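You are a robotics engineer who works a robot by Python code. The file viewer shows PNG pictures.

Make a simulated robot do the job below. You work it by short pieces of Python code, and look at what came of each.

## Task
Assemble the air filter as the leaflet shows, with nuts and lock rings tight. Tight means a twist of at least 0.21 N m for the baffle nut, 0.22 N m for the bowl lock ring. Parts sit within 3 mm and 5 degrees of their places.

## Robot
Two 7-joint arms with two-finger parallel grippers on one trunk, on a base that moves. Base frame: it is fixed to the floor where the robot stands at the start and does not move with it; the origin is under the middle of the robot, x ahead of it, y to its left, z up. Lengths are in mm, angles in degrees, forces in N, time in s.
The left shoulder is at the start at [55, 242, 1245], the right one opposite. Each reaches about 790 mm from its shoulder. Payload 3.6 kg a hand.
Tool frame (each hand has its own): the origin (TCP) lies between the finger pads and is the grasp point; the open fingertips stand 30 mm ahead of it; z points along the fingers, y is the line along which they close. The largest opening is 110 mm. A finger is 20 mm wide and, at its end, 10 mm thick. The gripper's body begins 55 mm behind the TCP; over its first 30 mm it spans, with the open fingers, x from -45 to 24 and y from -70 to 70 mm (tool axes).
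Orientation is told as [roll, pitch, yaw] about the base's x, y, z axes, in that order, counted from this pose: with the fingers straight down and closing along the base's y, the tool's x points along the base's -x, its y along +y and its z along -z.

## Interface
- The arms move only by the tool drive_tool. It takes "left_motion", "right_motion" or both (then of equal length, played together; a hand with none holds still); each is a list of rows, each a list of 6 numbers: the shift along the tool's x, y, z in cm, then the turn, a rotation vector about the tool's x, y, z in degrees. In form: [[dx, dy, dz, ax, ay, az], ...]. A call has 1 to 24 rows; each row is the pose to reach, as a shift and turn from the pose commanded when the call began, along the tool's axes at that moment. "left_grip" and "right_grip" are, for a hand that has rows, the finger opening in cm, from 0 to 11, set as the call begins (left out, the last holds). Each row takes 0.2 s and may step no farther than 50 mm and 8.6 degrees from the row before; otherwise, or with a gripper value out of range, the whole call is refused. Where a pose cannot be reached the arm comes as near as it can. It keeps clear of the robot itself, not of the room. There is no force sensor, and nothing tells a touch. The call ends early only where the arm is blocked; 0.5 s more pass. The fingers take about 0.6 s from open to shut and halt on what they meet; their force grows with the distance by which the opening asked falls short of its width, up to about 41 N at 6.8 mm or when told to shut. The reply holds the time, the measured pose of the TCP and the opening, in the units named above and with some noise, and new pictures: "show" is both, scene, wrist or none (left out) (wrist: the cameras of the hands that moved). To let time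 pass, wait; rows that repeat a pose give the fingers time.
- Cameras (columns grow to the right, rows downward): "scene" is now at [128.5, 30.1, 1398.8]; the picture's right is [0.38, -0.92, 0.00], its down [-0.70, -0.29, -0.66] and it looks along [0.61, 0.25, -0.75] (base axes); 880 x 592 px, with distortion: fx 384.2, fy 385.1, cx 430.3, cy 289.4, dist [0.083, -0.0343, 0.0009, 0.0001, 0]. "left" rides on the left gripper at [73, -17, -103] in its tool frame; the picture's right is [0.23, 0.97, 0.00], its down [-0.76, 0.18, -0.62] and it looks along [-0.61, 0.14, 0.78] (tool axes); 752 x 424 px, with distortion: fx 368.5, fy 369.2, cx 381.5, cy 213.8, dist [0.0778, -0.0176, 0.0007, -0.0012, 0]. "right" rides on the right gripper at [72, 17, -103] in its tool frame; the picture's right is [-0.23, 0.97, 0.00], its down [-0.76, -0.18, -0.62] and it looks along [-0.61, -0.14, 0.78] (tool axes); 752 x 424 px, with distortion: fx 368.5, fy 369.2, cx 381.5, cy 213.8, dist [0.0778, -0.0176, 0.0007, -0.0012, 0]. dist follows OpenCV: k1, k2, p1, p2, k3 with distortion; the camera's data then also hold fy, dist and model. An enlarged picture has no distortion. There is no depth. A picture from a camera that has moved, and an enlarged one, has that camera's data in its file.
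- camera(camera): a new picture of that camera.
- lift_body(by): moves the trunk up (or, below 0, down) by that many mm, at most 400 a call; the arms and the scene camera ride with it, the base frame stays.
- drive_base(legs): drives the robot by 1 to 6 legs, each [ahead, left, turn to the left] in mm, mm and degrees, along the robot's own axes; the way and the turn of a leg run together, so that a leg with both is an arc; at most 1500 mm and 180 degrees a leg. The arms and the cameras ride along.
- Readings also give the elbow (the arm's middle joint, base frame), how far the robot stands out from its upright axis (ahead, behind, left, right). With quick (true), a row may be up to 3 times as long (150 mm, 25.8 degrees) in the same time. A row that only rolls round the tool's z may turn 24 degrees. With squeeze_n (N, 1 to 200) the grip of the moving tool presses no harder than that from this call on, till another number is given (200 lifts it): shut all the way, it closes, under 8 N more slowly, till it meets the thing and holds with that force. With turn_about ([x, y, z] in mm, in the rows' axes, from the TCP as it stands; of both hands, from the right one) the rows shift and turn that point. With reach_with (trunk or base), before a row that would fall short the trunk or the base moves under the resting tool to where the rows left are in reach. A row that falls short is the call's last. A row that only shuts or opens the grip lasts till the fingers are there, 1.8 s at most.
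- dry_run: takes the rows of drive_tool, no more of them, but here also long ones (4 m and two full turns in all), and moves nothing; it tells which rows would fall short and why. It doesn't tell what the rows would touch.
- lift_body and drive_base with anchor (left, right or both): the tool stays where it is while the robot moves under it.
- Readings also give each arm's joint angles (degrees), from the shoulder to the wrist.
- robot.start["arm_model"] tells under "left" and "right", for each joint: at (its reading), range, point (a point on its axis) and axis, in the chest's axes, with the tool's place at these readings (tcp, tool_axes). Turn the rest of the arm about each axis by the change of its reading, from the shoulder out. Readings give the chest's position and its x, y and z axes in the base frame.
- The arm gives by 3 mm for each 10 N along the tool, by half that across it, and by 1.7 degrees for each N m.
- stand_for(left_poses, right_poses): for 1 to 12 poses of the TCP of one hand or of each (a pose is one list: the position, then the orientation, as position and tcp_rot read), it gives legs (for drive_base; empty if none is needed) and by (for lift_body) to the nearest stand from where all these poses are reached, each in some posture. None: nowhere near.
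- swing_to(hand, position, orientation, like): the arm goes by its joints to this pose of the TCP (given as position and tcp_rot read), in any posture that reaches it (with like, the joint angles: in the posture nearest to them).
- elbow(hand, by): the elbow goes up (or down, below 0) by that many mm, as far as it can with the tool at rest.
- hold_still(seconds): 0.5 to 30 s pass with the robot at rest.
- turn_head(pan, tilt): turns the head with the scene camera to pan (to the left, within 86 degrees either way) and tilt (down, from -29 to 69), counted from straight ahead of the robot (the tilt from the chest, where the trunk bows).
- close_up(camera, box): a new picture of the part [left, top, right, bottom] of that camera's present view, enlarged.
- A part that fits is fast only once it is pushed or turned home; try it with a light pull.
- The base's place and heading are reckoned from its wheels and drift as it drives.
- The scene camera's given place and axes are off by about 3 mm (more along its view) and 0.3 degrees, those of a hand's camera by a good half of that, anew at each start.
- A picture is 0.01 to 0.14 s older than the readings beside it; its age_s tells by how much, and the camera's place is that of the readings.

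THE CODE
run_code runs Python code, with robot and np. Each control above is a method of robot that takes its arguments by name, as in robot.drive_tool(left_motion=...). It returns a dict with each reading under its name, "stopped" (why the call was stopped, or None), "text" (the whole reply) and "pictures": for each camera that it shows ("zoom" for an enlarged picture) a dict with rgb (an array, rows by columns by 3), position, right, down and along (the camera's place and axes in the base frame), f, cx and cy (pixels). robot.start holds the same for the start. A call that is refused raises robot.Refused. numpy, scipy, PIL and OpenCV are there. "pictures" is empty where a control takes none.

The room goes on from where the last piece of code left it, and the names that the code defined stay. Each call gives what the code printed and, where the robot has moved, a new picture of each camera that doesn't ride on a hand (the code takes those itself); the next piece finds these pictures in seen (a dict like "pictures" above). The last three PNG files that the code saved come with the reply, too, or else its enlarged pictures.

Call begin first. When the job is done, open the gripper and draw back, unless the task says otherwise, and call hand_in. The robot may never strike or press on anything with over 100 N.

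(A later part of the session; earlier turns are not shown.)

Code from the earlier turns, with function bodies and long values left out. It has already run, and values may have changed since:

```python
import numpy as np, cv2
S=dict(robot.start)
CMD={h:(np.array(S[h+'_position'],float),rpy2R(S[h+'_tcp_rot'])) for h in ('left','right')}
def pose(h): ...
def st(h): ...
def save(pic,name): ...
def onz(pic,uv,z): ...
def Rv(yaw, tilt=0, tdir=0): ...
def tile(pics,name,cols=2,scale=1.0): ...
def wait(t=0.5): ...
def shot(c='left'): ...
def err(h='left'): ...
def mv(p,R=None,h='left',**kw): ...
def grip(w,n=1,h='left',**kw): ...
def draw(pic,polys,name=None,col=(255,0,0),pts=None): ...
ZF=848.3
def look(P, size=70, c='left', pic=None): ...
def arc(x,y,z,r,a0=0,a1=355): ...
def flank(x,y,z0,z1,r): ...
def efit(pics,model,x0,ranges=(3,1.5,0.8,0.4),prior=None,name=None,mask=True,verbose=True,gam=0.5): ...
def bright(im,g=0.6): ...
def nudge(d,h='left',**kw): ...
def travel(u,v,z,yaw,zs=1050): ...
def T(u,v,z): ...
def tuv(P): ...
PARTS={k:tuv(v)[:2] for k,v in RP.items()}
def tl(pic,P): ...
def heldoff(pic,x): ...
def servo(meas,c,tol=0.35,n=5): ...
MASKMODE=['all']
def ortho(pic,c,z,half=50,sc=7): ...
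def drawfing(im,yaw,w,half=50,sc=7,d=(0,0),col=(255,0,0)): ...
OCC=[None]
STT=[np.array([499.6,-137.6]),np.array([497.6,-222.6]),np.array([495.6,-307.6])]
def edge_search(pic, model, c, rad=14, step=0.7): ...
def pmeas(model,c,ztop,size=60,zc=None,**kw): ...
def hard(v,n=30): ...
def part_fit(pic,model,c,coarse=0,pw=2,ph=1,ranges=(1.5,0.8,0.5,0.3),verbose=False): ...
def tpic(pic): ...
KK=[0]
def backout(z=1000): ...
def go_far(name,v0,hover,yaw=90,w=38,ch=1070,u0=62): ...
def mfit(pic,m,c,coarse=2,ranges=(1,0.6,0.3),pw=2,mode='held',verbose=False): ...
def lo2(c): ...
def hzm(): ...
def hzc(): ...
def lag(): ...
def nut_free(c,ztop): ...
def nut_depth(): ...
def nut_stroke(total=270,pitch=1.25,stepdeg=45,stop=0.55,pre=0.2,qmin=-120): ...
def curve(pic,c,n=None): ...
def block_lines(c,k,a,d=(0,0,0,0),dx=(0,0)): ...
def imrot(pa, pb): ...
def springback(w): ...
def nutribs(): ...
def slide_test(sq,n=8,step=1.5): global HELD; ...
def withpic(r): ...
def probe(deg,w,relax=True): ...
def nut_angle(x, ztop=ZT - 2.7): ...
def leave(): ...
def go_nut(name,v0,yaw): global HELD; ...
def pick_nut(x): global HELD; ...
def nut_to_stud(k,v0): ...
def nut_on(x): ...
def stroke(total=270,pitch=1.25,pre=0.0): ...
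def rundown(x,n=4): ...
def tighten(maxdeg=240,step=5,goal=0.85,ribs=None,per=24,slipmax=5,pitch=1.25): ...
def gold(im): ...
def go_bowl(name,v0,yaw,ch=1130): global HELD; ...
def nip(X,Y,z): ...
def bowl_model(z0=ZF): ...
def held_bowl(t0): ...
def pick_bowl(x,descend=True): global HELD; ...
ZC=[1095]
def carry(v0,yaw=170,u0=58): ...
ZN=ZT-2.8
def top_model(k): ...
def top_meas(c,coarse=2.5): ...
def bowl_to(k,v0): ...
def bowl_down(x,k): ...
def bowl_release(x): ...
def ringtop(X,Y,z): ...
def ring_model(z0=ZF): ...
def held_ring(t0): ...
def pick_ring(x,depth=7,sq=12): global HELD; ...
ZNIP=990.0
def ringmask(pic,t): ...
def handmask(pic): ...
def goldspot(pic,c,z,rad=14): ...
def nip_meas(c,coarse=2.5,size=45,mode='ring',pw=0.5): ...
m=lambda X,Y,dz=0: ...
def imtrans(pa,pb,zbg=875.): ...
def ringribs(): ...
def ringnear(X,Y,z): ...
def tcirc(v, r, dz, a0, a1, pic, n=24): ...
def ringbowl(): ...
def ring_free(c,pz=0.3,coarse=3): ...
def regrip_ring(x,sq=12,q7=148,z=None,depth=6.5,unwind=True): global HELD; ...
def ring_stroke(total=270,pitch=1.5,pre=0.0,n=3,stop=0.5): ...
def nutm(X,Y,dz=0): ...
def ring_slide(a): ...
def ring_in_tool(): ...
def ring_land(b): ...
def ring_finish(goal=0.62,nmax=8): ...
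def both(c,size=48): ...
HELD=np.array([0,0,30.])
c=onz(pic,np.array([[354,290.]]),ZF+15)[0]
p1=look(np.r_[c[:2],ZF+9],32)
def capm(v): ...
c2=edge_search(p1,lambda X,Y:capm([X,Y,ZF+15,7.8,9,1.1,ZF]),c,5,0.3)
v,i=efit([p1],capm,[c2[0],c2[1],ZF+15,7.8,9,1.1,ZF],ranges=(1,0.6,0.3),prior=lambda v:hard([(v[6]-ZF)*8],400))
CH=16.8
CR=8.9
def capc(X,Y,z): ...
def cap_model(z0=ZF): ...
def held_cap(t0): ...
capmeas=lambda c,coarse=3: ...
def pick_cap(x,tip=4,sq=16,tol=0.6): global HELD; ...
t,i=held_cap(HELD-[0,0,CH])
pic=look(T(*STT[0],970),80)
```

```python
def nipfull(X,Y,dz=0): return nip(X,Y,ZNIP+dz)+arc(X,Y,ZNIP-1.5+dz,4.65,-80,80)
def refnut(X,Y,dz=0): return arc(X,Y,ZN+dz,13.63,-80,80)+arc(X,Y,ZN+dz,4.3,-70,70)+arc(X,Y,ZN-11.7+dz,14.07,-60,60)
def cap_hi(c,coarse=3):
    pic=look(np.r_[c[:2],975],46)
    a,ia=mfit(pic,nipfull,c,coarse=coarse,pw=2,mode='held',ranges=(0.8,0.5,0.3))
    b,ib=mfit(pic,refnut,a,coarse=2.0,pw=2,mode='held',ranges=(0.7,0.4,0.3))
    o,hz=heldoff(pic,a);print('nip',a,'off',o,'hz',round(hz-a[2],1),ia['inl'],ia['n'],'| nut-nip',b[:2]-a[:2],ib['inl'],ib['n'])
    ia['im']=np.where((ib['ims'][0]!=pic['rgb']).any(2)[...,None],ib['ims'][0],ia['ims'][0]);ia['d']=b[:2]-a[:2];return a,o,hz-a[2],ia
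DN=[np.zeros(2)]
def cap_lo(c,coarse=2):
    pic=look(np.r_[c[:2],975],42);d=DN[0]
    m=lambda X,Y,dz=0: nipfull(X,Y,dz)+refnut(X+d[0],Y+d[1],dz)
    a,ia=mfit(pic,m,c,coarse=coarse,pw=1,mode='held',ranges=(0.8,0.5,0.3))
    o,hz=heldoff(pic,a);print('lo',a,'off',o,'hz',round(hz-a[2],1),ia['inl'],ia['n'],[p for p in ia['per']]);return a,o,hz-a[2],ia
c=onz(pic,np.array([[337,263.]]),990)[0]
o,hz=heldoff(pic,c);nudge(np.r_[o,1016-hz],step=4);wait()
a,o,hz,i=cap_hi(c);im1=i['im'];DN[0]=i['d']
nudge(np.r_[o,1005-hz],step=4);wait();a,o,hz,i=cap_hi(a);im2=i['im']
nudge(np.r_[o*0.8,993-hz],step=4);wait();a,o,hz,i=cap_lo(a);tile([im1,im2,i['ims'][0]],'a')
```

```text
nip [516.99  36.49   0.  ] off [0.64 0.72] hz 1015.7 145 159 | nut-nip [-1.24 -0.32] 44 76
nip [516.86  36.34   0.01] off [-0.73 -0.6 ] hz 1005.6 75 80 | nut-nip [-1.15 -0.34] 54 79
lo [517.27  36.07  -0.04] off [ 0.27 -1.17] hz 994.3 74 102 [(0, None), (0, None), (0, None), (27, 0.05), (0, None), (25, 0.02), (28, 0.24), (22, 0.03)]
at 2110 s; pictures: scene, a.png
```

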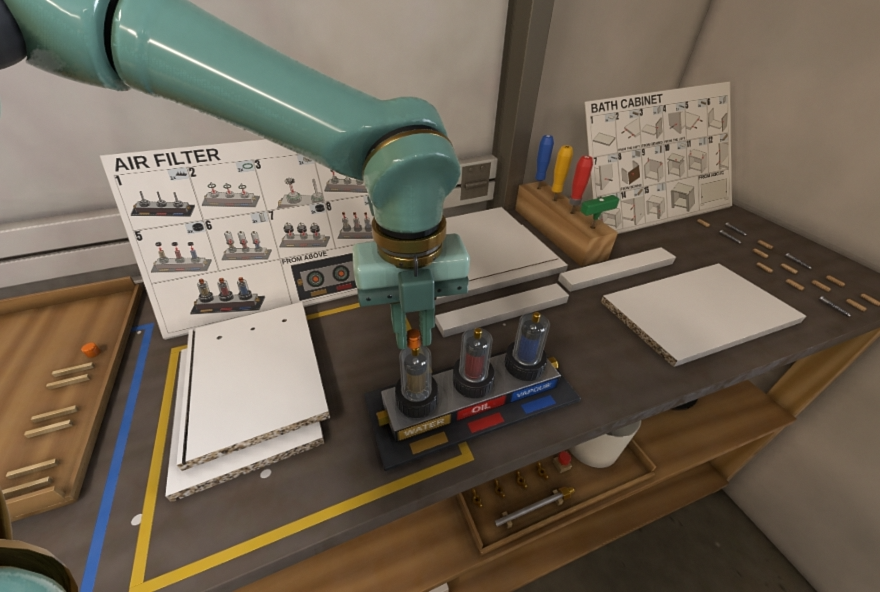

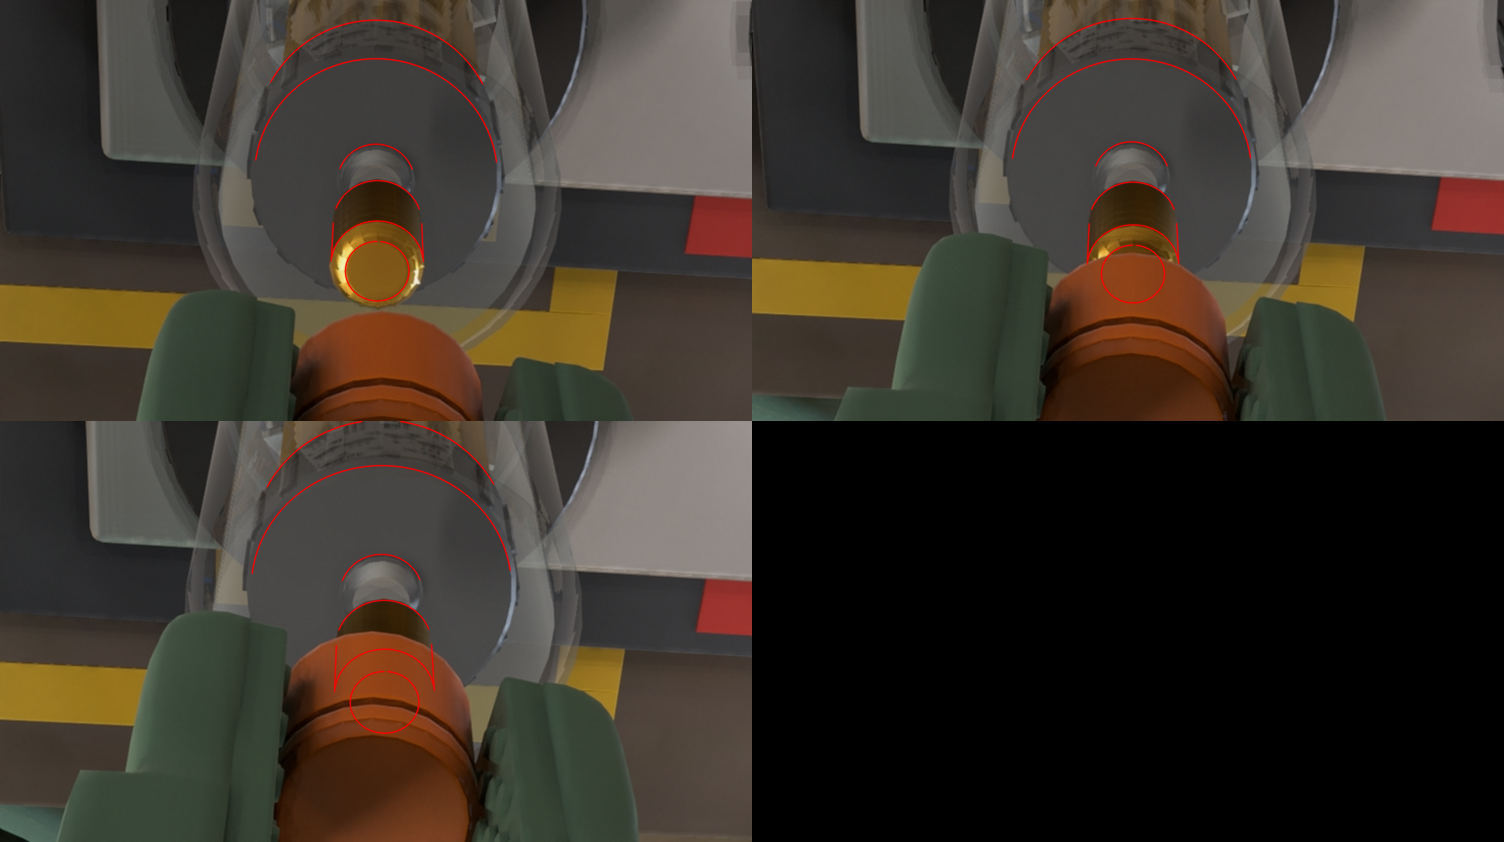

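```python
nudge(np.r_[o*0.8,992-hz]);wait()
a,o,hz,i=servo(cap_lo,a,0.4,6)
for k in range(10):
    nudge([0,0,-1.5]);wait();h=hzm();print(round(hzc(),1),round(h,1),err()[:2])
    if h-hzc()>2.5 or hzc()<977: break
t,i=held_cap(HELD-[0,0,CH]);print(t,HELD-[0,0,CH]);save(i['ims'][0],'a');save(look(np.r_[a[:2],985],50,'scene'),'b')
```

```text
lo [516.94  36.97  -0.04] off [-0.04  1.13] hz 991.8 71 96 [(0, None), (0, None), (0, None), (25, 0.04), (0, None), (25, 0.05), (28, 0.23), (18, 0.02)]
lo [516.92  36.72  -0.04] off [ 0.87 -0.08] hz 992.0 77 104 [(0, None), (0, None), (0, None), (27, 0.04), (0, None), (25, 0.03), (28, 0.25), (24, 0.03)]
lo [516.19  35.7    0.03] off [ 0.15 -0.94] hz 992.3 74 99 [(0, None), (0, None), (0, None), (22, 0.02), (0, None), (25, 0.03), (28, 0.26), (24, 0.04)]
lo [516.91  36.21  -0.04] off [0.7 0.8] hz 991.4 70 97 [(0, None), (0, None), (0, None), (27, 0.04), (0, None), (26, 0.03), (28, 0.24), (16, 0.02)]
lo [517.39  36.7   -0.05] off [-0.88  0.05] hz 992.1 58 85 [(0, None), (0, None), (0, None), (16, 0.06), (0, None), (24, 0.05), (28, 0.24), (17, 0.03)]
lo [517.58  36.91  -0.05] off [-0.07 -0.61] hz 991.2 56 89 [(0, None), (0, None), (0, None), (17, 0.1), (0, None), (26, 0.05), (28, 0.2), (18, 0.03)]
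990.8 989.6 [-0.64  0.11]
989.3 989.5 [-0.14 -0.99]
987.8 987.7 [0.06 0.41]
986.3 987.2 [-0.34 -0.09]
984.8 986.0 [-0.24  1.01]
983.3 983.7 [0.46 0.01]
981.8 982.0 [-1.04 -0.09]
980.3 980.3 [-0.24  0.51]
978.8 978.4 [0.06 0.51]
977.3 977.4 [-0.04 -0.29]
fit [ -0.61  -0.02 -16.49] inl 60 / 84 [(43, 0.16), (17, 0.01), (0, None), (2, 0.01), (22, 0.02)]
[ 0.61 -0.02 16.49] [ 0.25  0.02 17.19]
at 2127 s; pictures: scene, a.png, b.png
```

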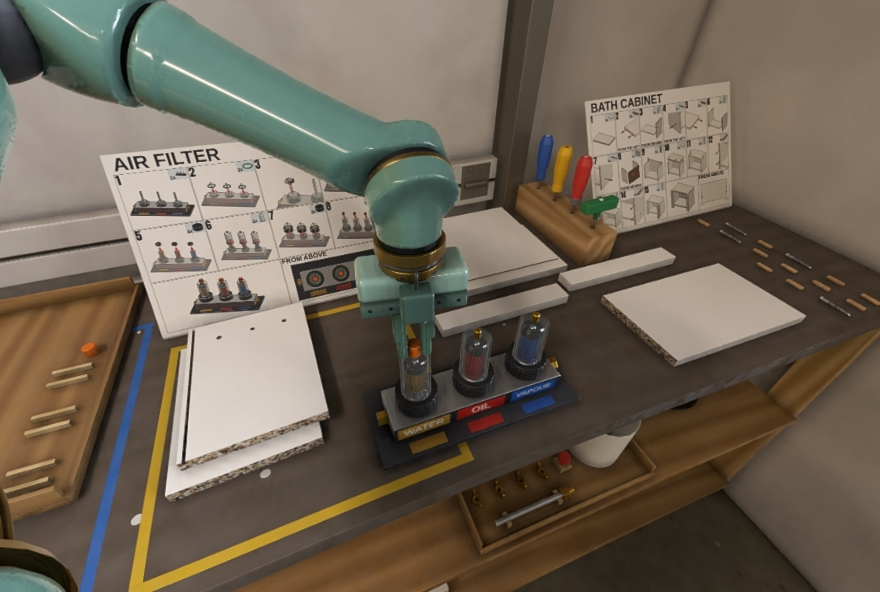

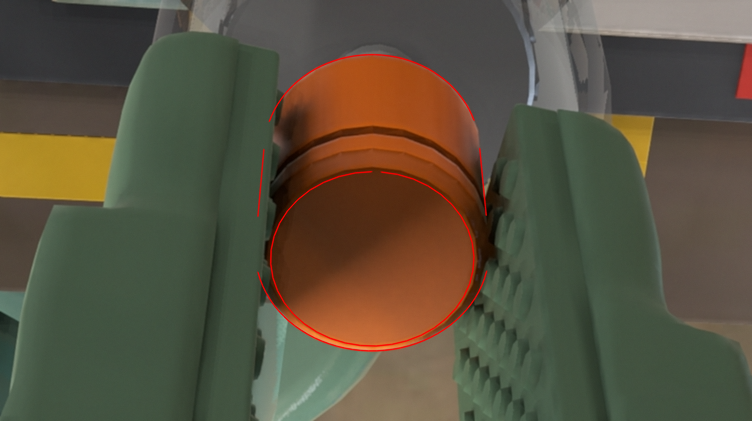

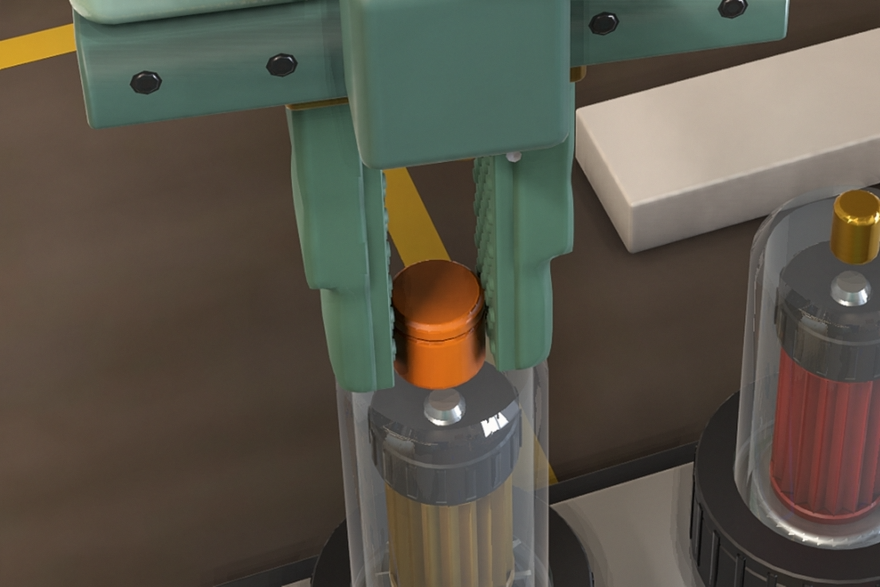

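```python
for k in range(6):
    nudge([0,0,-1.2]);wait();h=hzm();print(round(hzc(),1),round(h,1),err()[:2])
    if h-hzc()>3.5: break
t,i=held_cap(HELD-[0,0,CH]);print(t,HELD-[0,0,CH]);im1=i['ims'][0];s1=look(np.r_[a[:2],985],50,'scene')
zs=h
for dz in (0,1.0,2.0):
    nudge([0,0,zs+dz-hzc()],step=2);h0=hzm();wait();h=hzm();t,i=held_cap(HELD-[0,0,CH]);print('pull',round(hzc(),1),round(h0,1),round(h,1),t)
s2=look(np.r_[a[:2],985],50,'scene');tile([s1,s2],'b');tile([im1,i['ims'][0]],'a')
```

```text
976.1 977.7 [-0.24 -0.29]
974.9 977.7 [-0.34 -0.29]
973.7 977.7 [-0.34 -0.39]
fit [ -0.6   -0.05 -16.51] inl 55 / 84 [(43, 0.18), (17, 0.02), (0, None), (2, 0.01), (22, 0.02)]
[ 0.6  -0.05 16.51] [ 0.25  0.02 17.19]
fit [ -0.6   -0.03 -16.5 ] inl 58 / 84 [(43, 0.17), (17, 0.02), (0, None), (2, 0.01), (22, 0.02)]
pull 977.7 977.7 977.7 [ 0.6  -0.03 16.5 ]
fit [ -0.62  -0.03 -16.46] inl 59 / 84 [(43, 0.17), (17, 0.02), (0, None), (2, 0.02), (22, 0.02)]
pull 978.7 977.7 977.7 [ 0.62 -0.03 16.46]
fit [ -0.62  -0.01 -16.47] inl 51 / 83 [(43, 0.17), (17, 0.02), (0, None), (1, 0.04), (22, 0.02)]
pull 979.7 978.1 978.2 [ 0.62 -0.01 16.47]
at 2133 s; pictures: scene, b.png, a.png
```

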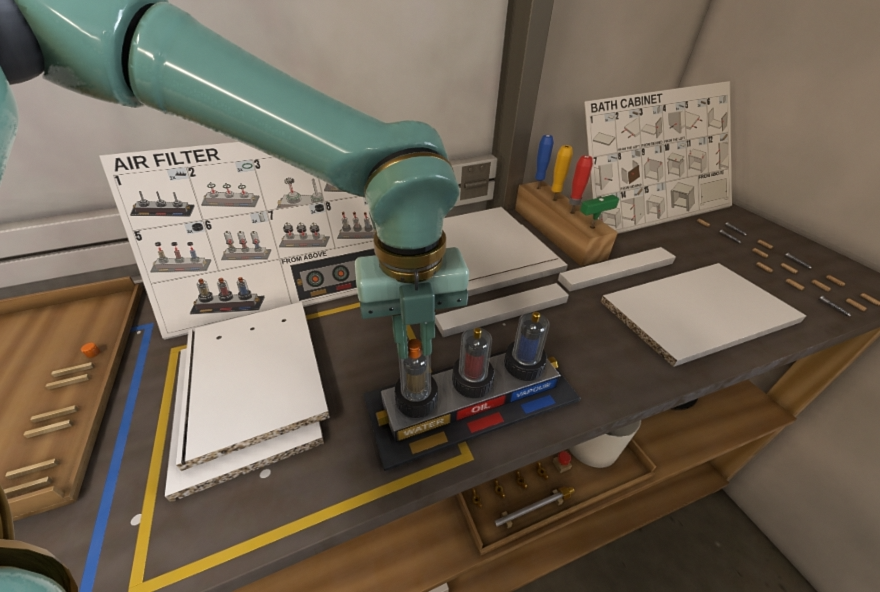

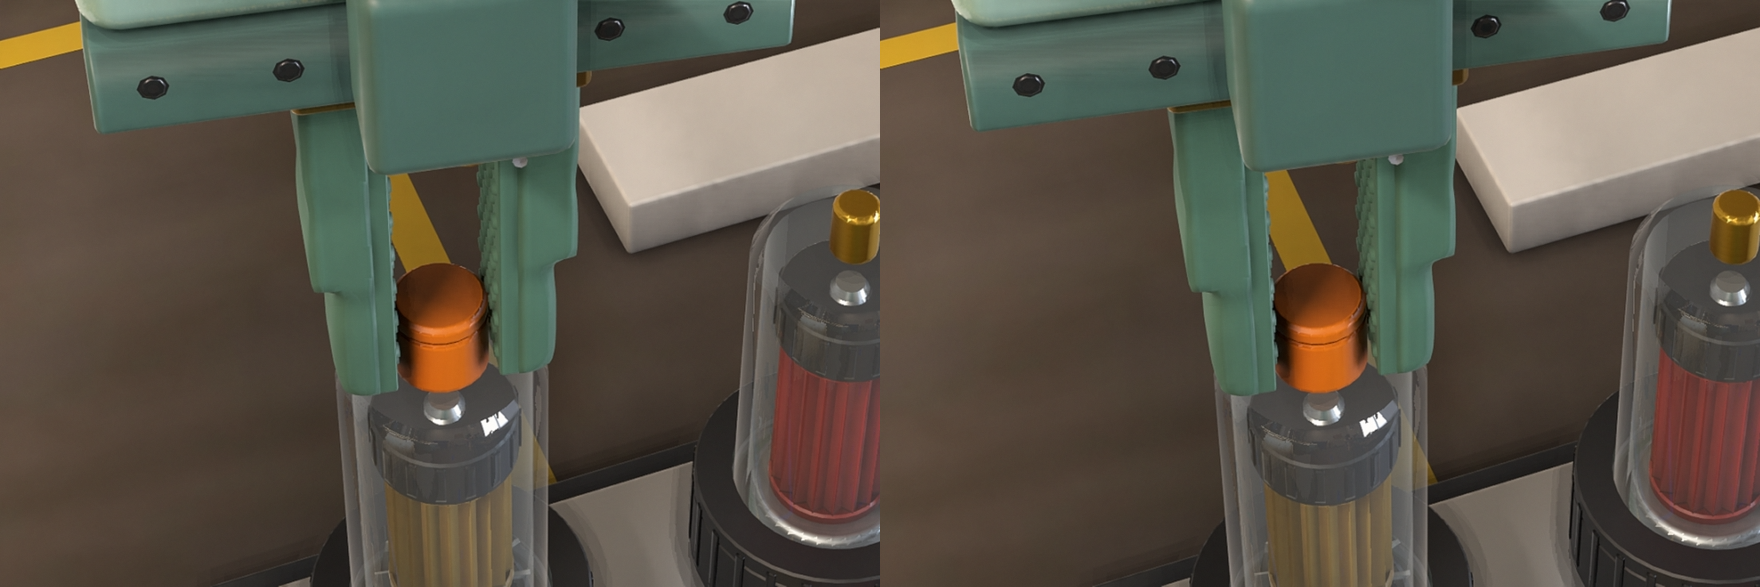

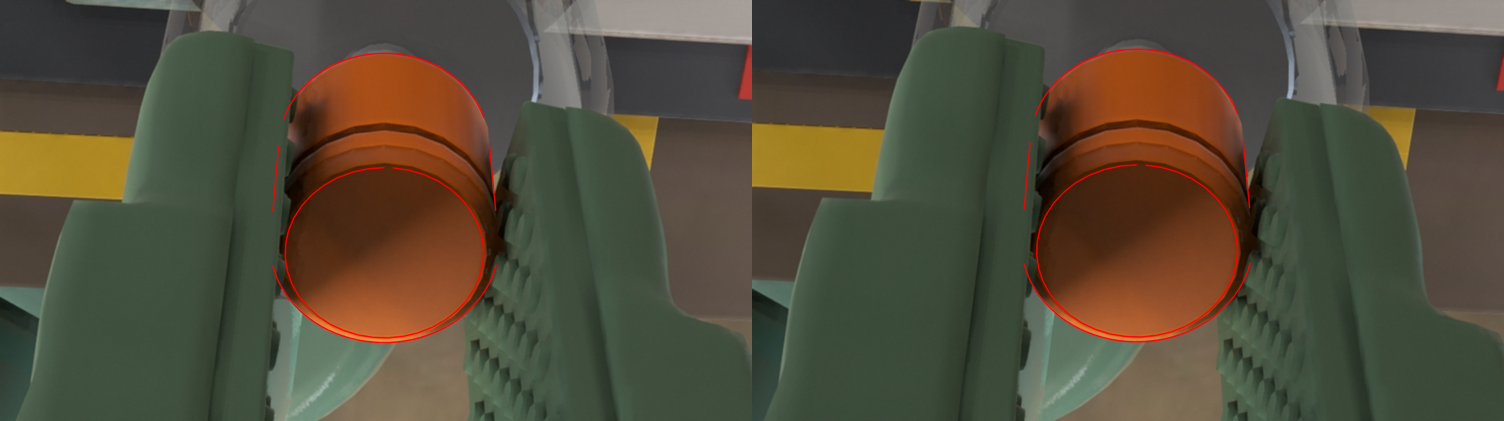

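```python
def nutref_px(pic0,pic1):
    # shift of the static background between two wrist pictures, as a camera motion
    return imrot(pic0,pic1)[0]
nudge([0,0,zs-hzc()],step=2);wait();P0=shot();h0=hzm()
nudge([0,0,3.0],step=1.5);P1=shot();h1=hzm();wait();P2=shot();h2=hzm()
print('h',h0,h1,h2,'cmd',hzc());print(imrot(P0,P1)[0],imrot(P0,P2)[0]);t,i=held_cap(HELD-[0,0,CH]);print(t)
s2=look(np.r_[a[:2],985],50,'scene')
nudge([0,0,zs-4-hzc()],step=2);wait();print('pressed',hzm(),hzc(),imrot(P0,shot())[0])
nudge([0,0,zs-0.5-hzc()],step=2);grip(34,squeeze_n=200);wait();nudge([0,0,26],step=8);wait()
def cap_check(a):
    pic=look(np.r_[a[:2],978],60)
    v,i=efit([pic],lambda v:capc(v[0],v[1],v[2])+refnut(v[3],v[4],v[5])[0:1]+refnut(v[3],v[4],v[5])[2:],[a[0],a[1],995,a[0]+DN[0][0],a[1]+DN[0][1],0],ranges=(1.2,0.6,0.3),prior=lambda v:hard([(v[3]-v[0]-DN[0][0])*3,(v[4]-v[1]-DN[0][1])*3],400));print('cap top',v[2]-v[5]);return i
i=cap_check(a);save(i['ims'][0],'a');tile([s2,look(np.r_[a[:2],985],50,'scene')],'b')
```

```text
h 978.0776373781807 978.1690809740763 980.5017086565391 cmd 980.718315413038
[ 0.15  0.41  0.18 -0.06  0.02 -0.01] [-1.33  0.11  3.65  0.04 -0.68 -0.04]
fit [ -0.58  -0.02 -16.54] inl 58 / 83 [(43, 0.16), (17, 0.02), (0, None), (1, 0.01), (22, 0.03)]
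[ 0.58 -0.02 16.54]
pressed 976.2482141365351 973.718315413038 [ 0.12  0.55 -0.64 -0.08 -0.03 -0.03]
fit [517.24  38.16 994.38 516.17  37.47  -0.12] inl 154 / 211 [(71, 0.23), (32, 0.02), (14, 0.03), (14, 0.01), (28, 0.03), (28, 0.05), (24, 0.04)]
cap top 994.4983457467158
at 2140 s; pictures: scene, a.png, b.png
```

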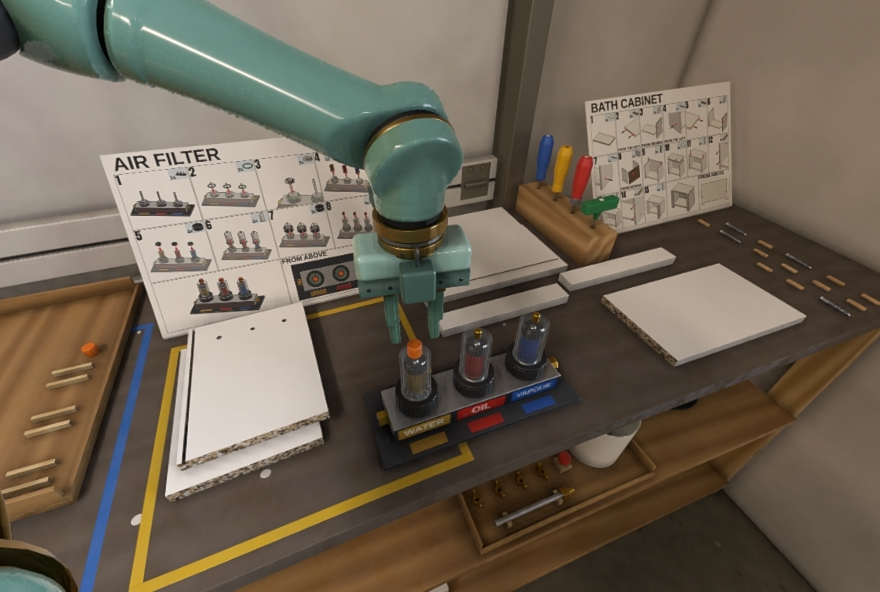

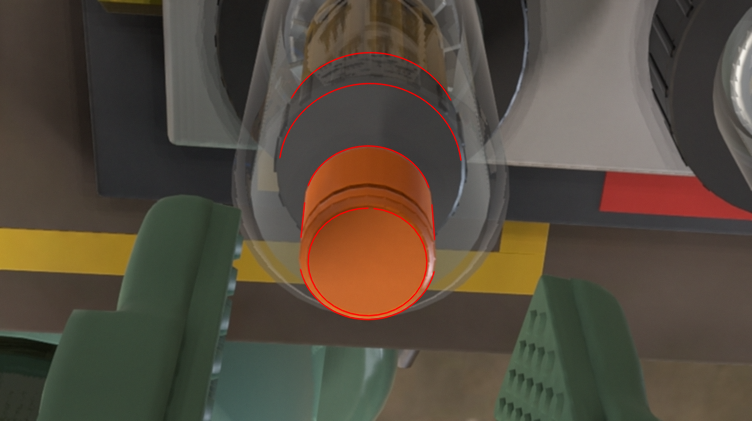

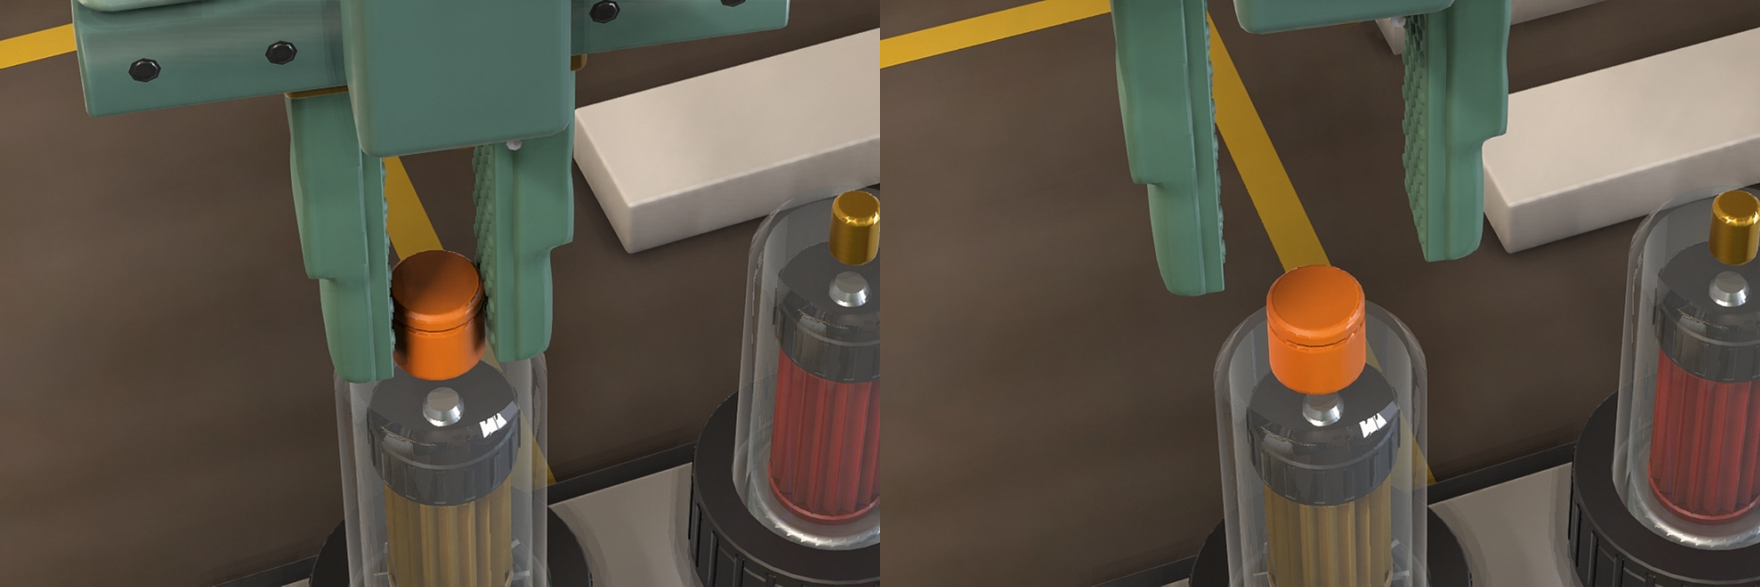

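```python
seat_meas=lambda c,coarse=3:pmeas(cap_model(977.8),c,977.8+CH,size=36,zc=988,ph=5,pw=1,ranges=(1,0.5,0.3),coarse=coarse)
HELD=np.array([0,0,30.]);OCC[0]=None
x,o,hz,i=seat_meas(np.r_[517.2,37.5,0]);nudge(np.r_[o,983-hz],step=6);wait()
x,o,hz,i=servo(seat_meas,x,0.45,5)
print(grip(0,squeeze_n=16));wait();x,o,hz,i=seat_meas(x);HELD=i['t']+[0,0,CH]
def cap_home(push=4.0,pull=1.7):
    P0=shot();h0=hzm();print('start',round(h0,1),round(hzc(),1))
    nudge([0,0,h0-push-hzc()],step=1.5);wait();P1=shot();h1=hzm();print('pressed',round(h1,1),round(hzc(),1),imrot(P0,P1)[0])
    nudge([0,0,h1+0.3-hzc()],step=2);wait();P2=shot();h2=hzm()
    nudge([0,0,pull]);wait();P3=shot();print('neutral',round(h2,1),'pull',round(hzm(),1),round(hzc(),1),imrot(P2,P3)[0])
    nudge([0,0,-pull-2.5],step=2);wait();print('back',round(hzm(),1),round(hzc(),1),imrot(P2,shot())[0])
    nudge([0,0,2.0])
cap_home()
```

```text
top in tool [-0.35 -0.97 42.63] dz,dh [-0.08 -0.  ] off [-0.58  0.91] inl 120 159 tcpz 1037.1
top in tool [-0.09  1.14 18.93] dz,dh [-0.09 -0.  ] off [ 0.15 -1.15] inl 119 159 tcpz 1013.4
top in tool [ 0.86 -0.06 18.56] dz,dh [-0.02 -0.  ] off [0.89 0.2 ] inl 116 159 tcpz 1013.1
top in tool [-0.54 -0.56 18.13] dz,dh [0.01 0.  ] off [-0.58  0.45] inl 117 159 tcpz 1012.7
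top in tool [ 0.41 -0.17 17.46] dz,dh [0.05 0.  ] off [0.43 0.24] inl 116 159 tcpz 1012.1
top in tool [-0.17  0.5  18.01] dz,dh [0.04 0.  ] off [-0.03 -0.53] inl 117 159 tcpz 1012.7
17.4
top in tool [ 0.52 -0.14 16.65] dz,dh [-0.04 -0.  ] off [0.49 0.24] inl 59 84 tcpz 1011.2
start 977.8 979.5
pressed 977.2 973.8 [ 0.56  0.85 -0.07 -0.27 -0.04 -0.04]
neutral 977.2 pull 977.2 979.2 [-0.15 -0.38 -0.24 -0.01 -0.06 -0.03]
back 977.4 975.0 [-0.21 -0.14 -0.16 -0.08 -0.18 -0.05]
at 2153 s; pictures: scene, 5291_zoom.png, 5295_zoom.png, 5299_zoom.png
```

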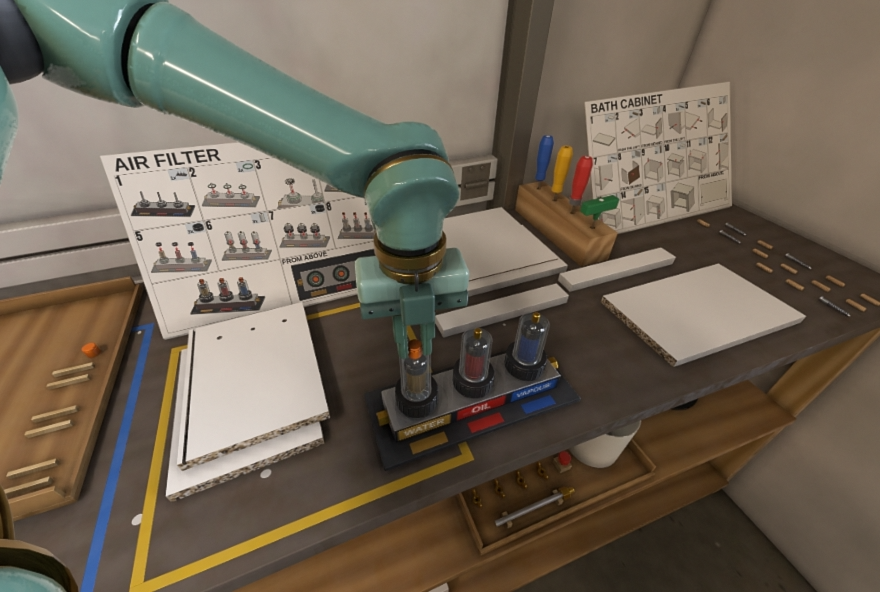

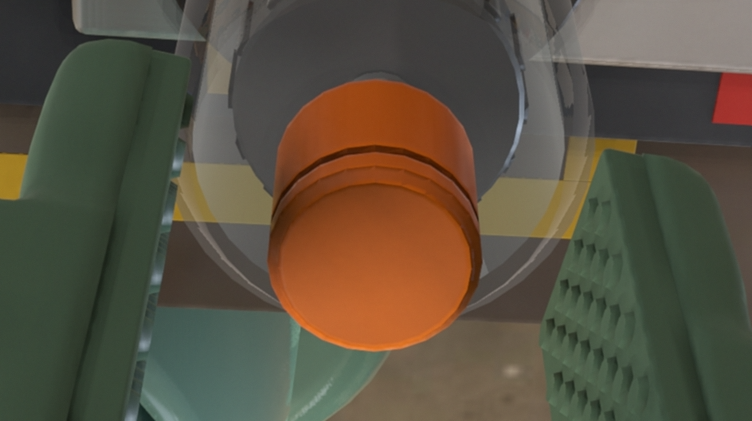

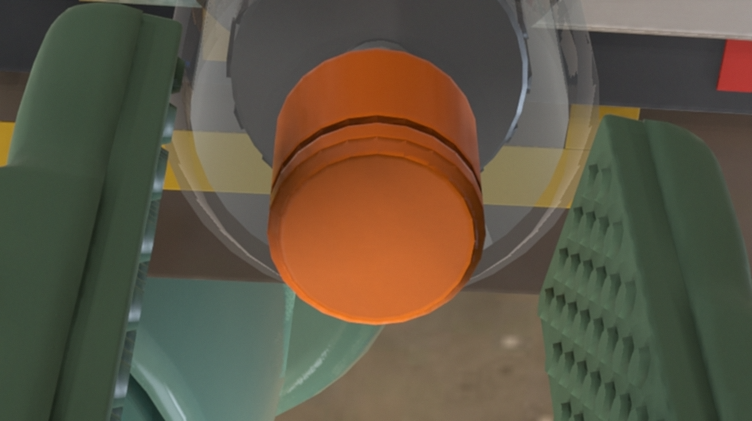

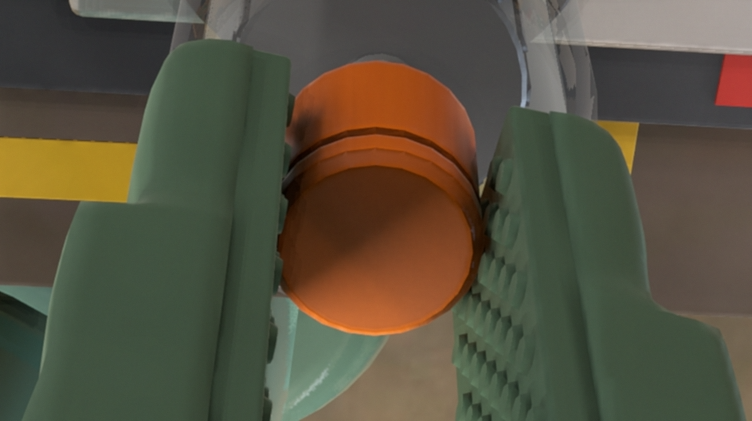

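```python
grip(34,squeeze_n=200);wait();nudge([0,0,26],step=8);wait();i=cap_check(x);im1=i['ims'][0]
HELD=np.array([0,0,30.]);OCC[0]=None
nudge([0,0,1075-CMD['left'][0][2]],step=15)
PARTS['cap2']=np.array([789.,324.])
go_far('cap2',400,925,yaw=170,w=32,ch=1130,u0=58)
pic=look(T(*PARTS['cap2'],ZF+10),100)
c=edge_search(pic,cap_model(),T(*PARTS['cap2'],0),14,0.5);x,i=part_fit(pic,cap_model(),c,pw=1,ph=5,verbose=True);print(tuv(np.r_[x[:2],0]))
im=ortho(pic,x,ZF+5,half=55,sc=4);drawfing(im,170,32,half=55,sc=4)
tile([im1,i['ims'][0],bright(im),shot()],'a')
```

```text
fit [517.3   36.94 995.83 516.16  36.48  -0.8 ] inl 128 / 209 [(71, 0.3), (32, 0.03), (14, 0.02), (14, 0.01), (28, 0.03), (28, 0.14), (22, 0.27)]
cap top 996.6253744023112
base [ 54.92 404.02   0.  ] -51.1 [562.0, 322.0, 548.0, 555.0]
left [633.6 564.9 923.4] [   0.2    0.1 -169.8] w 32.2 q [-35.3 130.   10.   75.9 -67.1  69.9  16.7] t 2170.7
fit [634.14 561.97   0.14   0.01] inl 122 / 159 [(71, 0.13), (32, 0.01), (14, 0.11), (14, 0.09), (28, 0.05)]
[788.6 322.5   0. ]
at 2171 s; pictures: scene, a.png
```

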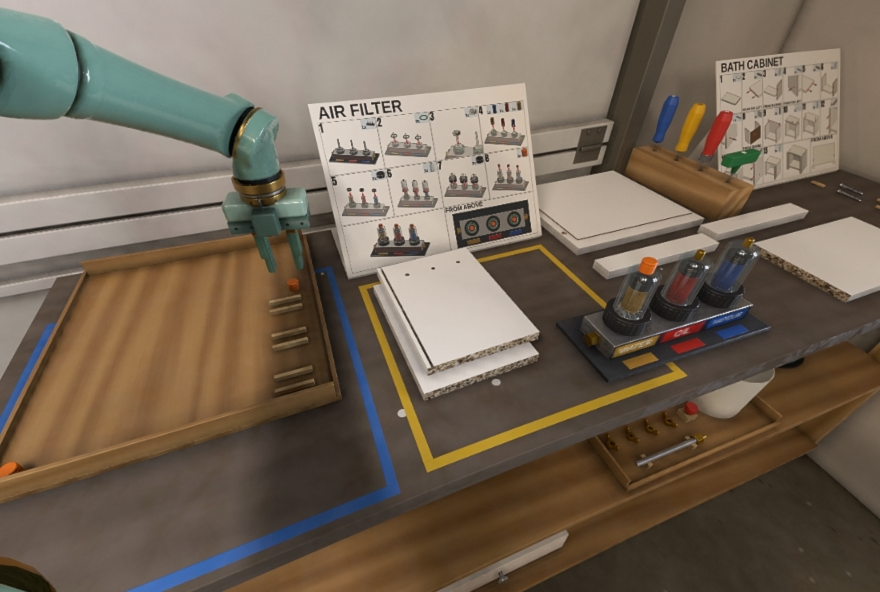

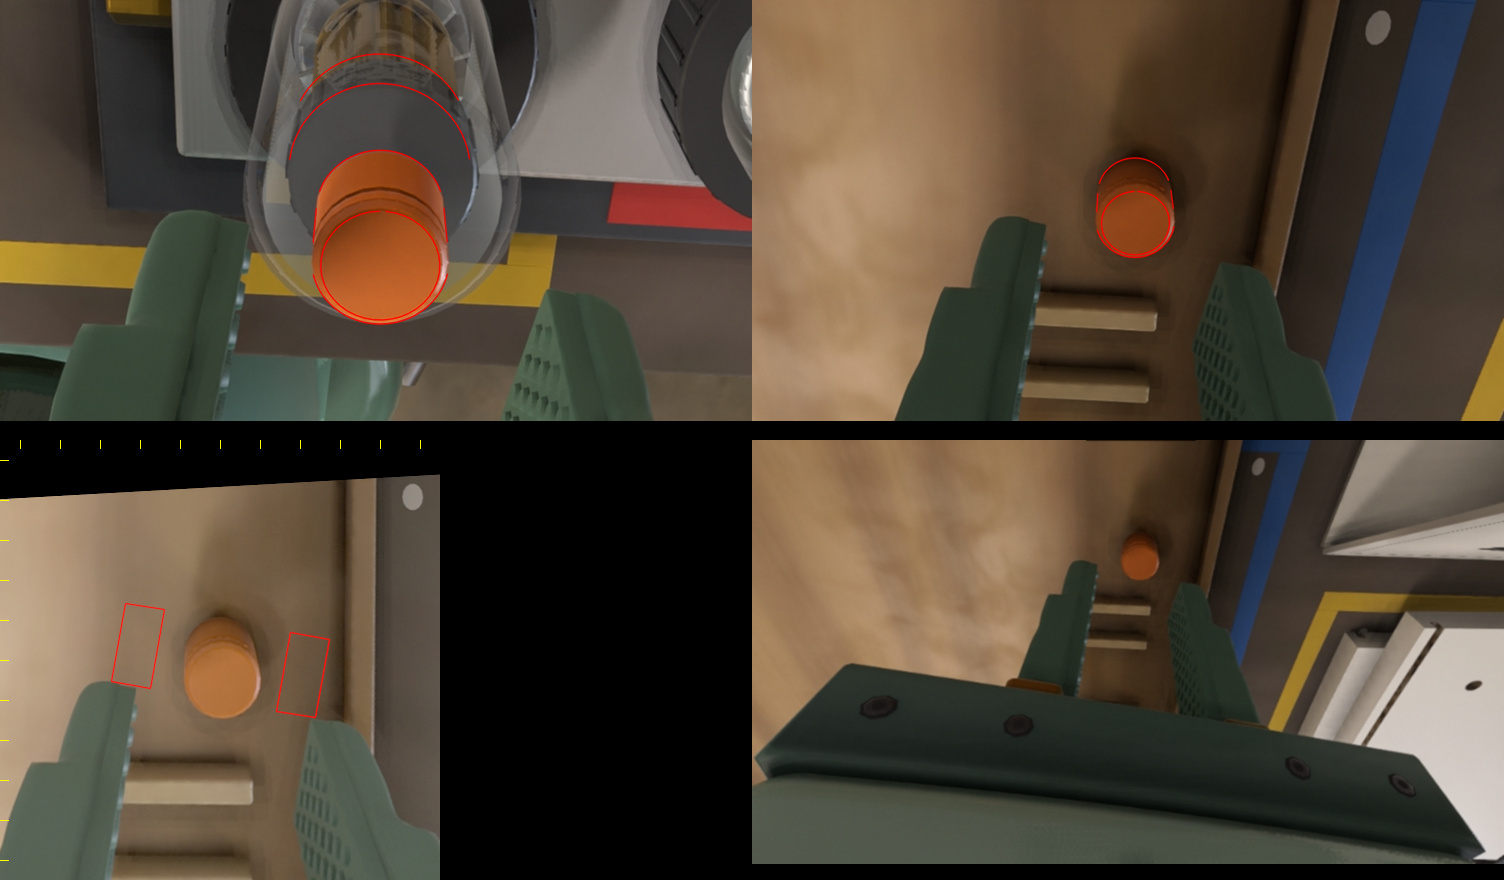

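```python
grip(27,squeeze_n=200);assert mv(np.r_[x[:2],ZF+CH+10+30],Rv(180),step=10);wait()
pick_cap(x,tip=4.5)
backout();KK[0]=1;carry(-15);travel(STT[1][0]-4,STT[1][1]+7,1022+HELD[2],170,zs=ZC[0])
t,i=held_cap(HELD-[0,0,CH]);print(t)
c=T(STT[1][0]-4,STT[1][1]+7,990);pic=look(np.r_[c[:2],980],70)
MASKMODE[0]='held';c=edge_search(pic,nipfull,c,9,0.4);MASKMODE[0]='all'
save(draw(pic,[curve(pic,q,30)[0] for q in nip(c[0],c[1],990)]),'b');st('left')
```

```text
top in tool [ 0.05  0.41 39.59] dz,dh [0.39 0.01] off [ 0.18 -0.38] inl 124 159 tcpz 905.1
top in tool [ 1.12  1.   21.15] dz,dh [0.47 0.01] off [ 1.4  -0.55] inl 107 159 tcpz 886.7
top in tool [ 0.72 -0.64 17.32] dz,dh [0.19 0.  ] off [0.48 0.85] inl 117 159 tcpz 882.6
top in tool [ 0.74 -0.62 17.33] dz,dh [0.19 0.  ] off [0.51 0.84] inl 121 159 tcpz 882.6
top in tool [-0.79 -0.26 17.82] dz,dh [0.55 0.01] off [-0.81 -0.03] inl 110 159 tcpz 883.5
top in tool [-0.77 -0.25 17.76] dz,dh [0.57 0.01] off [-0.79 -0.02] inl 109 159 tcpz 883.4
w 17.2
top in tool [-1.04  0.14 18.06] dz,dh [0.28 0.01] off [-0.9 -0.5] inl 34 80 tcpz 883.4
fit [  1.18   0.2  -17.94] inl 55 / 82 [(42, 0.2), (17, 0.06), (0, None), (1, 0.02), (22, 0.03)]
held top [-1.18  0.2  17.94] expected [-1.04  0.14 18.06] 17.2
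base [ 50.34 -21.97   0.  ] -51.3 [525.0, 307.0, 530.0, 561.0]
fit [  0.78   0.03 -17.4 ] inl 50 / 80 [(41, 0.19), (17, 0.03), (0, None), (0, None), (22, 0.08)]
[-0.78  0.03 17.4 ]
left [ 541.7  -45.1 1058.8] [   0.    -0.2 -169.9] w 17.2 q [-33.6 137.3  44.2 118.4 -86.1  80.2  74.8] t 2196.7
at 2197 s; pictures: scene, a.png, b.png
```

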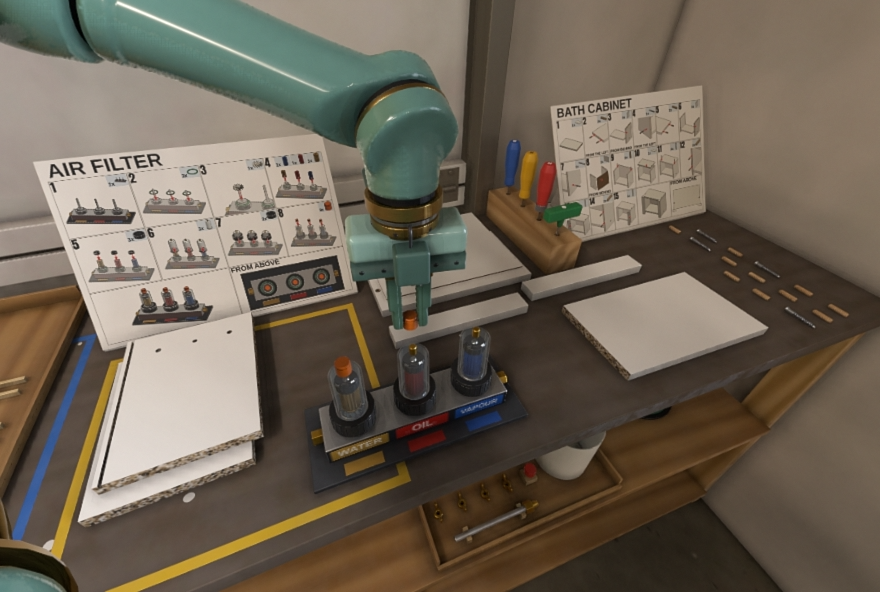

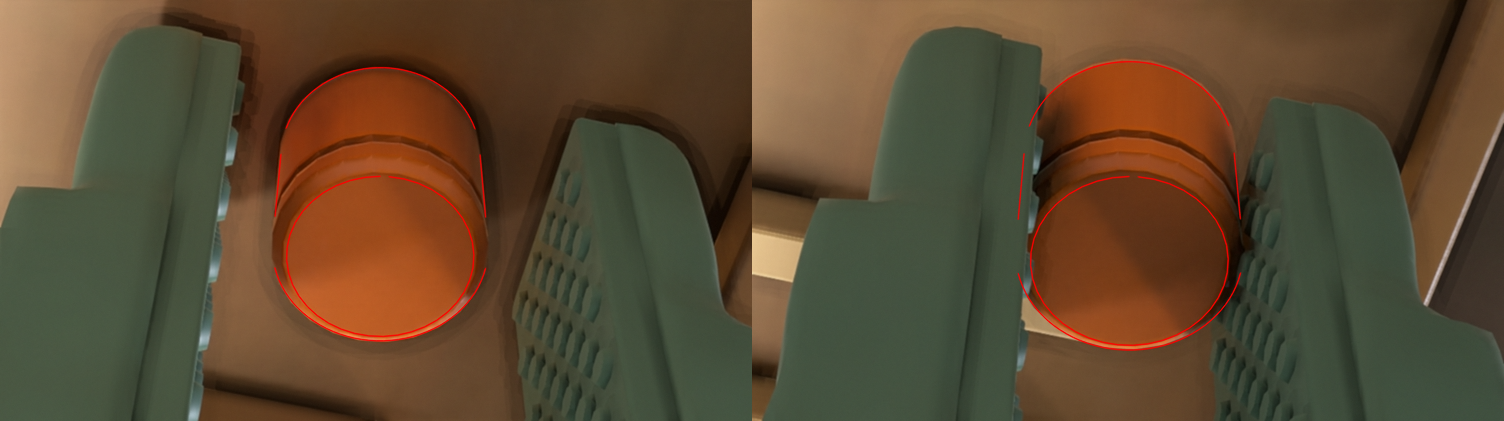

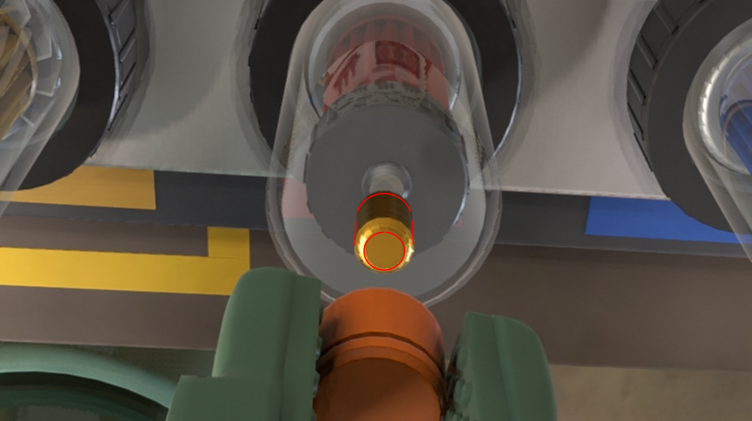

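```python
HELD=np.array([-0.95,0.08,17.7+CH])
def cap_on(c):
    a,o,hz,i=cap_hi(c);assert i['inl']>80;nudge(np.r_[o,1016-hz],step=4);wait()
    a,o,hz,i=cap_hi(a);im1=i['im'];DN[0]=i['d'];assert i['inl']>80 and np.linalg.norm(DN[0])<2.5
    nudge(np.r_[o*0.8,1004-hz],step=4);wait();a,o,hz,i=cap_lo(a)
    nudge(np.r_[o*0.6,992.5-hz],step=4);wait()
    for k in range(7):
        a,o,hz,i=cap_lo(a);assert i['inl']>35
        if np.linalg.norm(o)<0.6: break
        nudge(o*0.6);wait()
    im2=i['ims'][0]
    for k in range(14):
        nudge([0,0,-1.5]);wait();h=hzm();print(round(hzc(),1),round(h,1),err()[:2])
        if h-hzc()>2.3: break
    t,i=held_cap(HELD-[0,0,CH]);print(t,HELD-[0,0,CH]);tile([im1,im2,i['ims'][0]],'a');save(look(np.r_[a[:2],985],50,'scene'),'b');return a,h
a,h=cap_on(c)
```

```text
nip [541.09 -46.59   0.01] off [-0.4  -1.61] hz 1023.7 149 159 | nut-nip [ 0.2  -0.48] 62 79
nip [541.77 -45.57  -0.  ] off [-0.36  1.08] hz 1014.6 130 143 | nut-nip [ 0.07 -0.48] 54 76
lo [540.41 -45.99   0.  ] off [-0.31  0.55] hz 1004.2 135 162 [(3, 0.11), (12, 0.14), (10, 0.1), (28, 0.05), (28, 0.09), (29, 0.11), (28, 0.01), (24, 0.07)]
lo [540.93 -46.71  -0.02] off [ 0.5  -1.63] hz 992.6 80 93 [(0, None), (0, None), (0, None), (24, 0.04), (0, None), (28, 0.09), (28, 0.01), (13, 0.05)]
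lo [541.35 -46.39  -0.06] off [-0.44 -0.04] hz 991.9 68 90 [(0, None), (0, None), (0, None), (18, 0.1), (0, None), (31, 0.15), (28, 0.02), (13, 0.11)]
990.7 991.5 [1.32 1.97]
989.2 988.5 [0.42 0.27]
987.7 988.3 [ 0.62 -0.03]
986.2 985.3 [-0.28 -0.03]
984.7 984.4 [-1.38  0.07]
983.2 984.1 [-1.38  0.07]
981.7 983.9 [-1.38 -0.43]
980.2 981.2 [ 0.02 -0.23]
978.7 980.4 [-1.48  0.07]
977.2 978.6 [-1.28 -0.43]
975.7 977.4 [-1.38 -0.63]
974.2 976.9 [-1.28 -0.53]
fit [  0.61   0.03 -17.08] inl 58 / 82 [(41, 0.17), (17, 0.03), (0, None), (2, 0.1), (22, 0.04)]
[-0.61  0.03 17.08] [-0.95  0.08 17.7 ]
at 2214 s; pictures: scene, a.png, b.png
```

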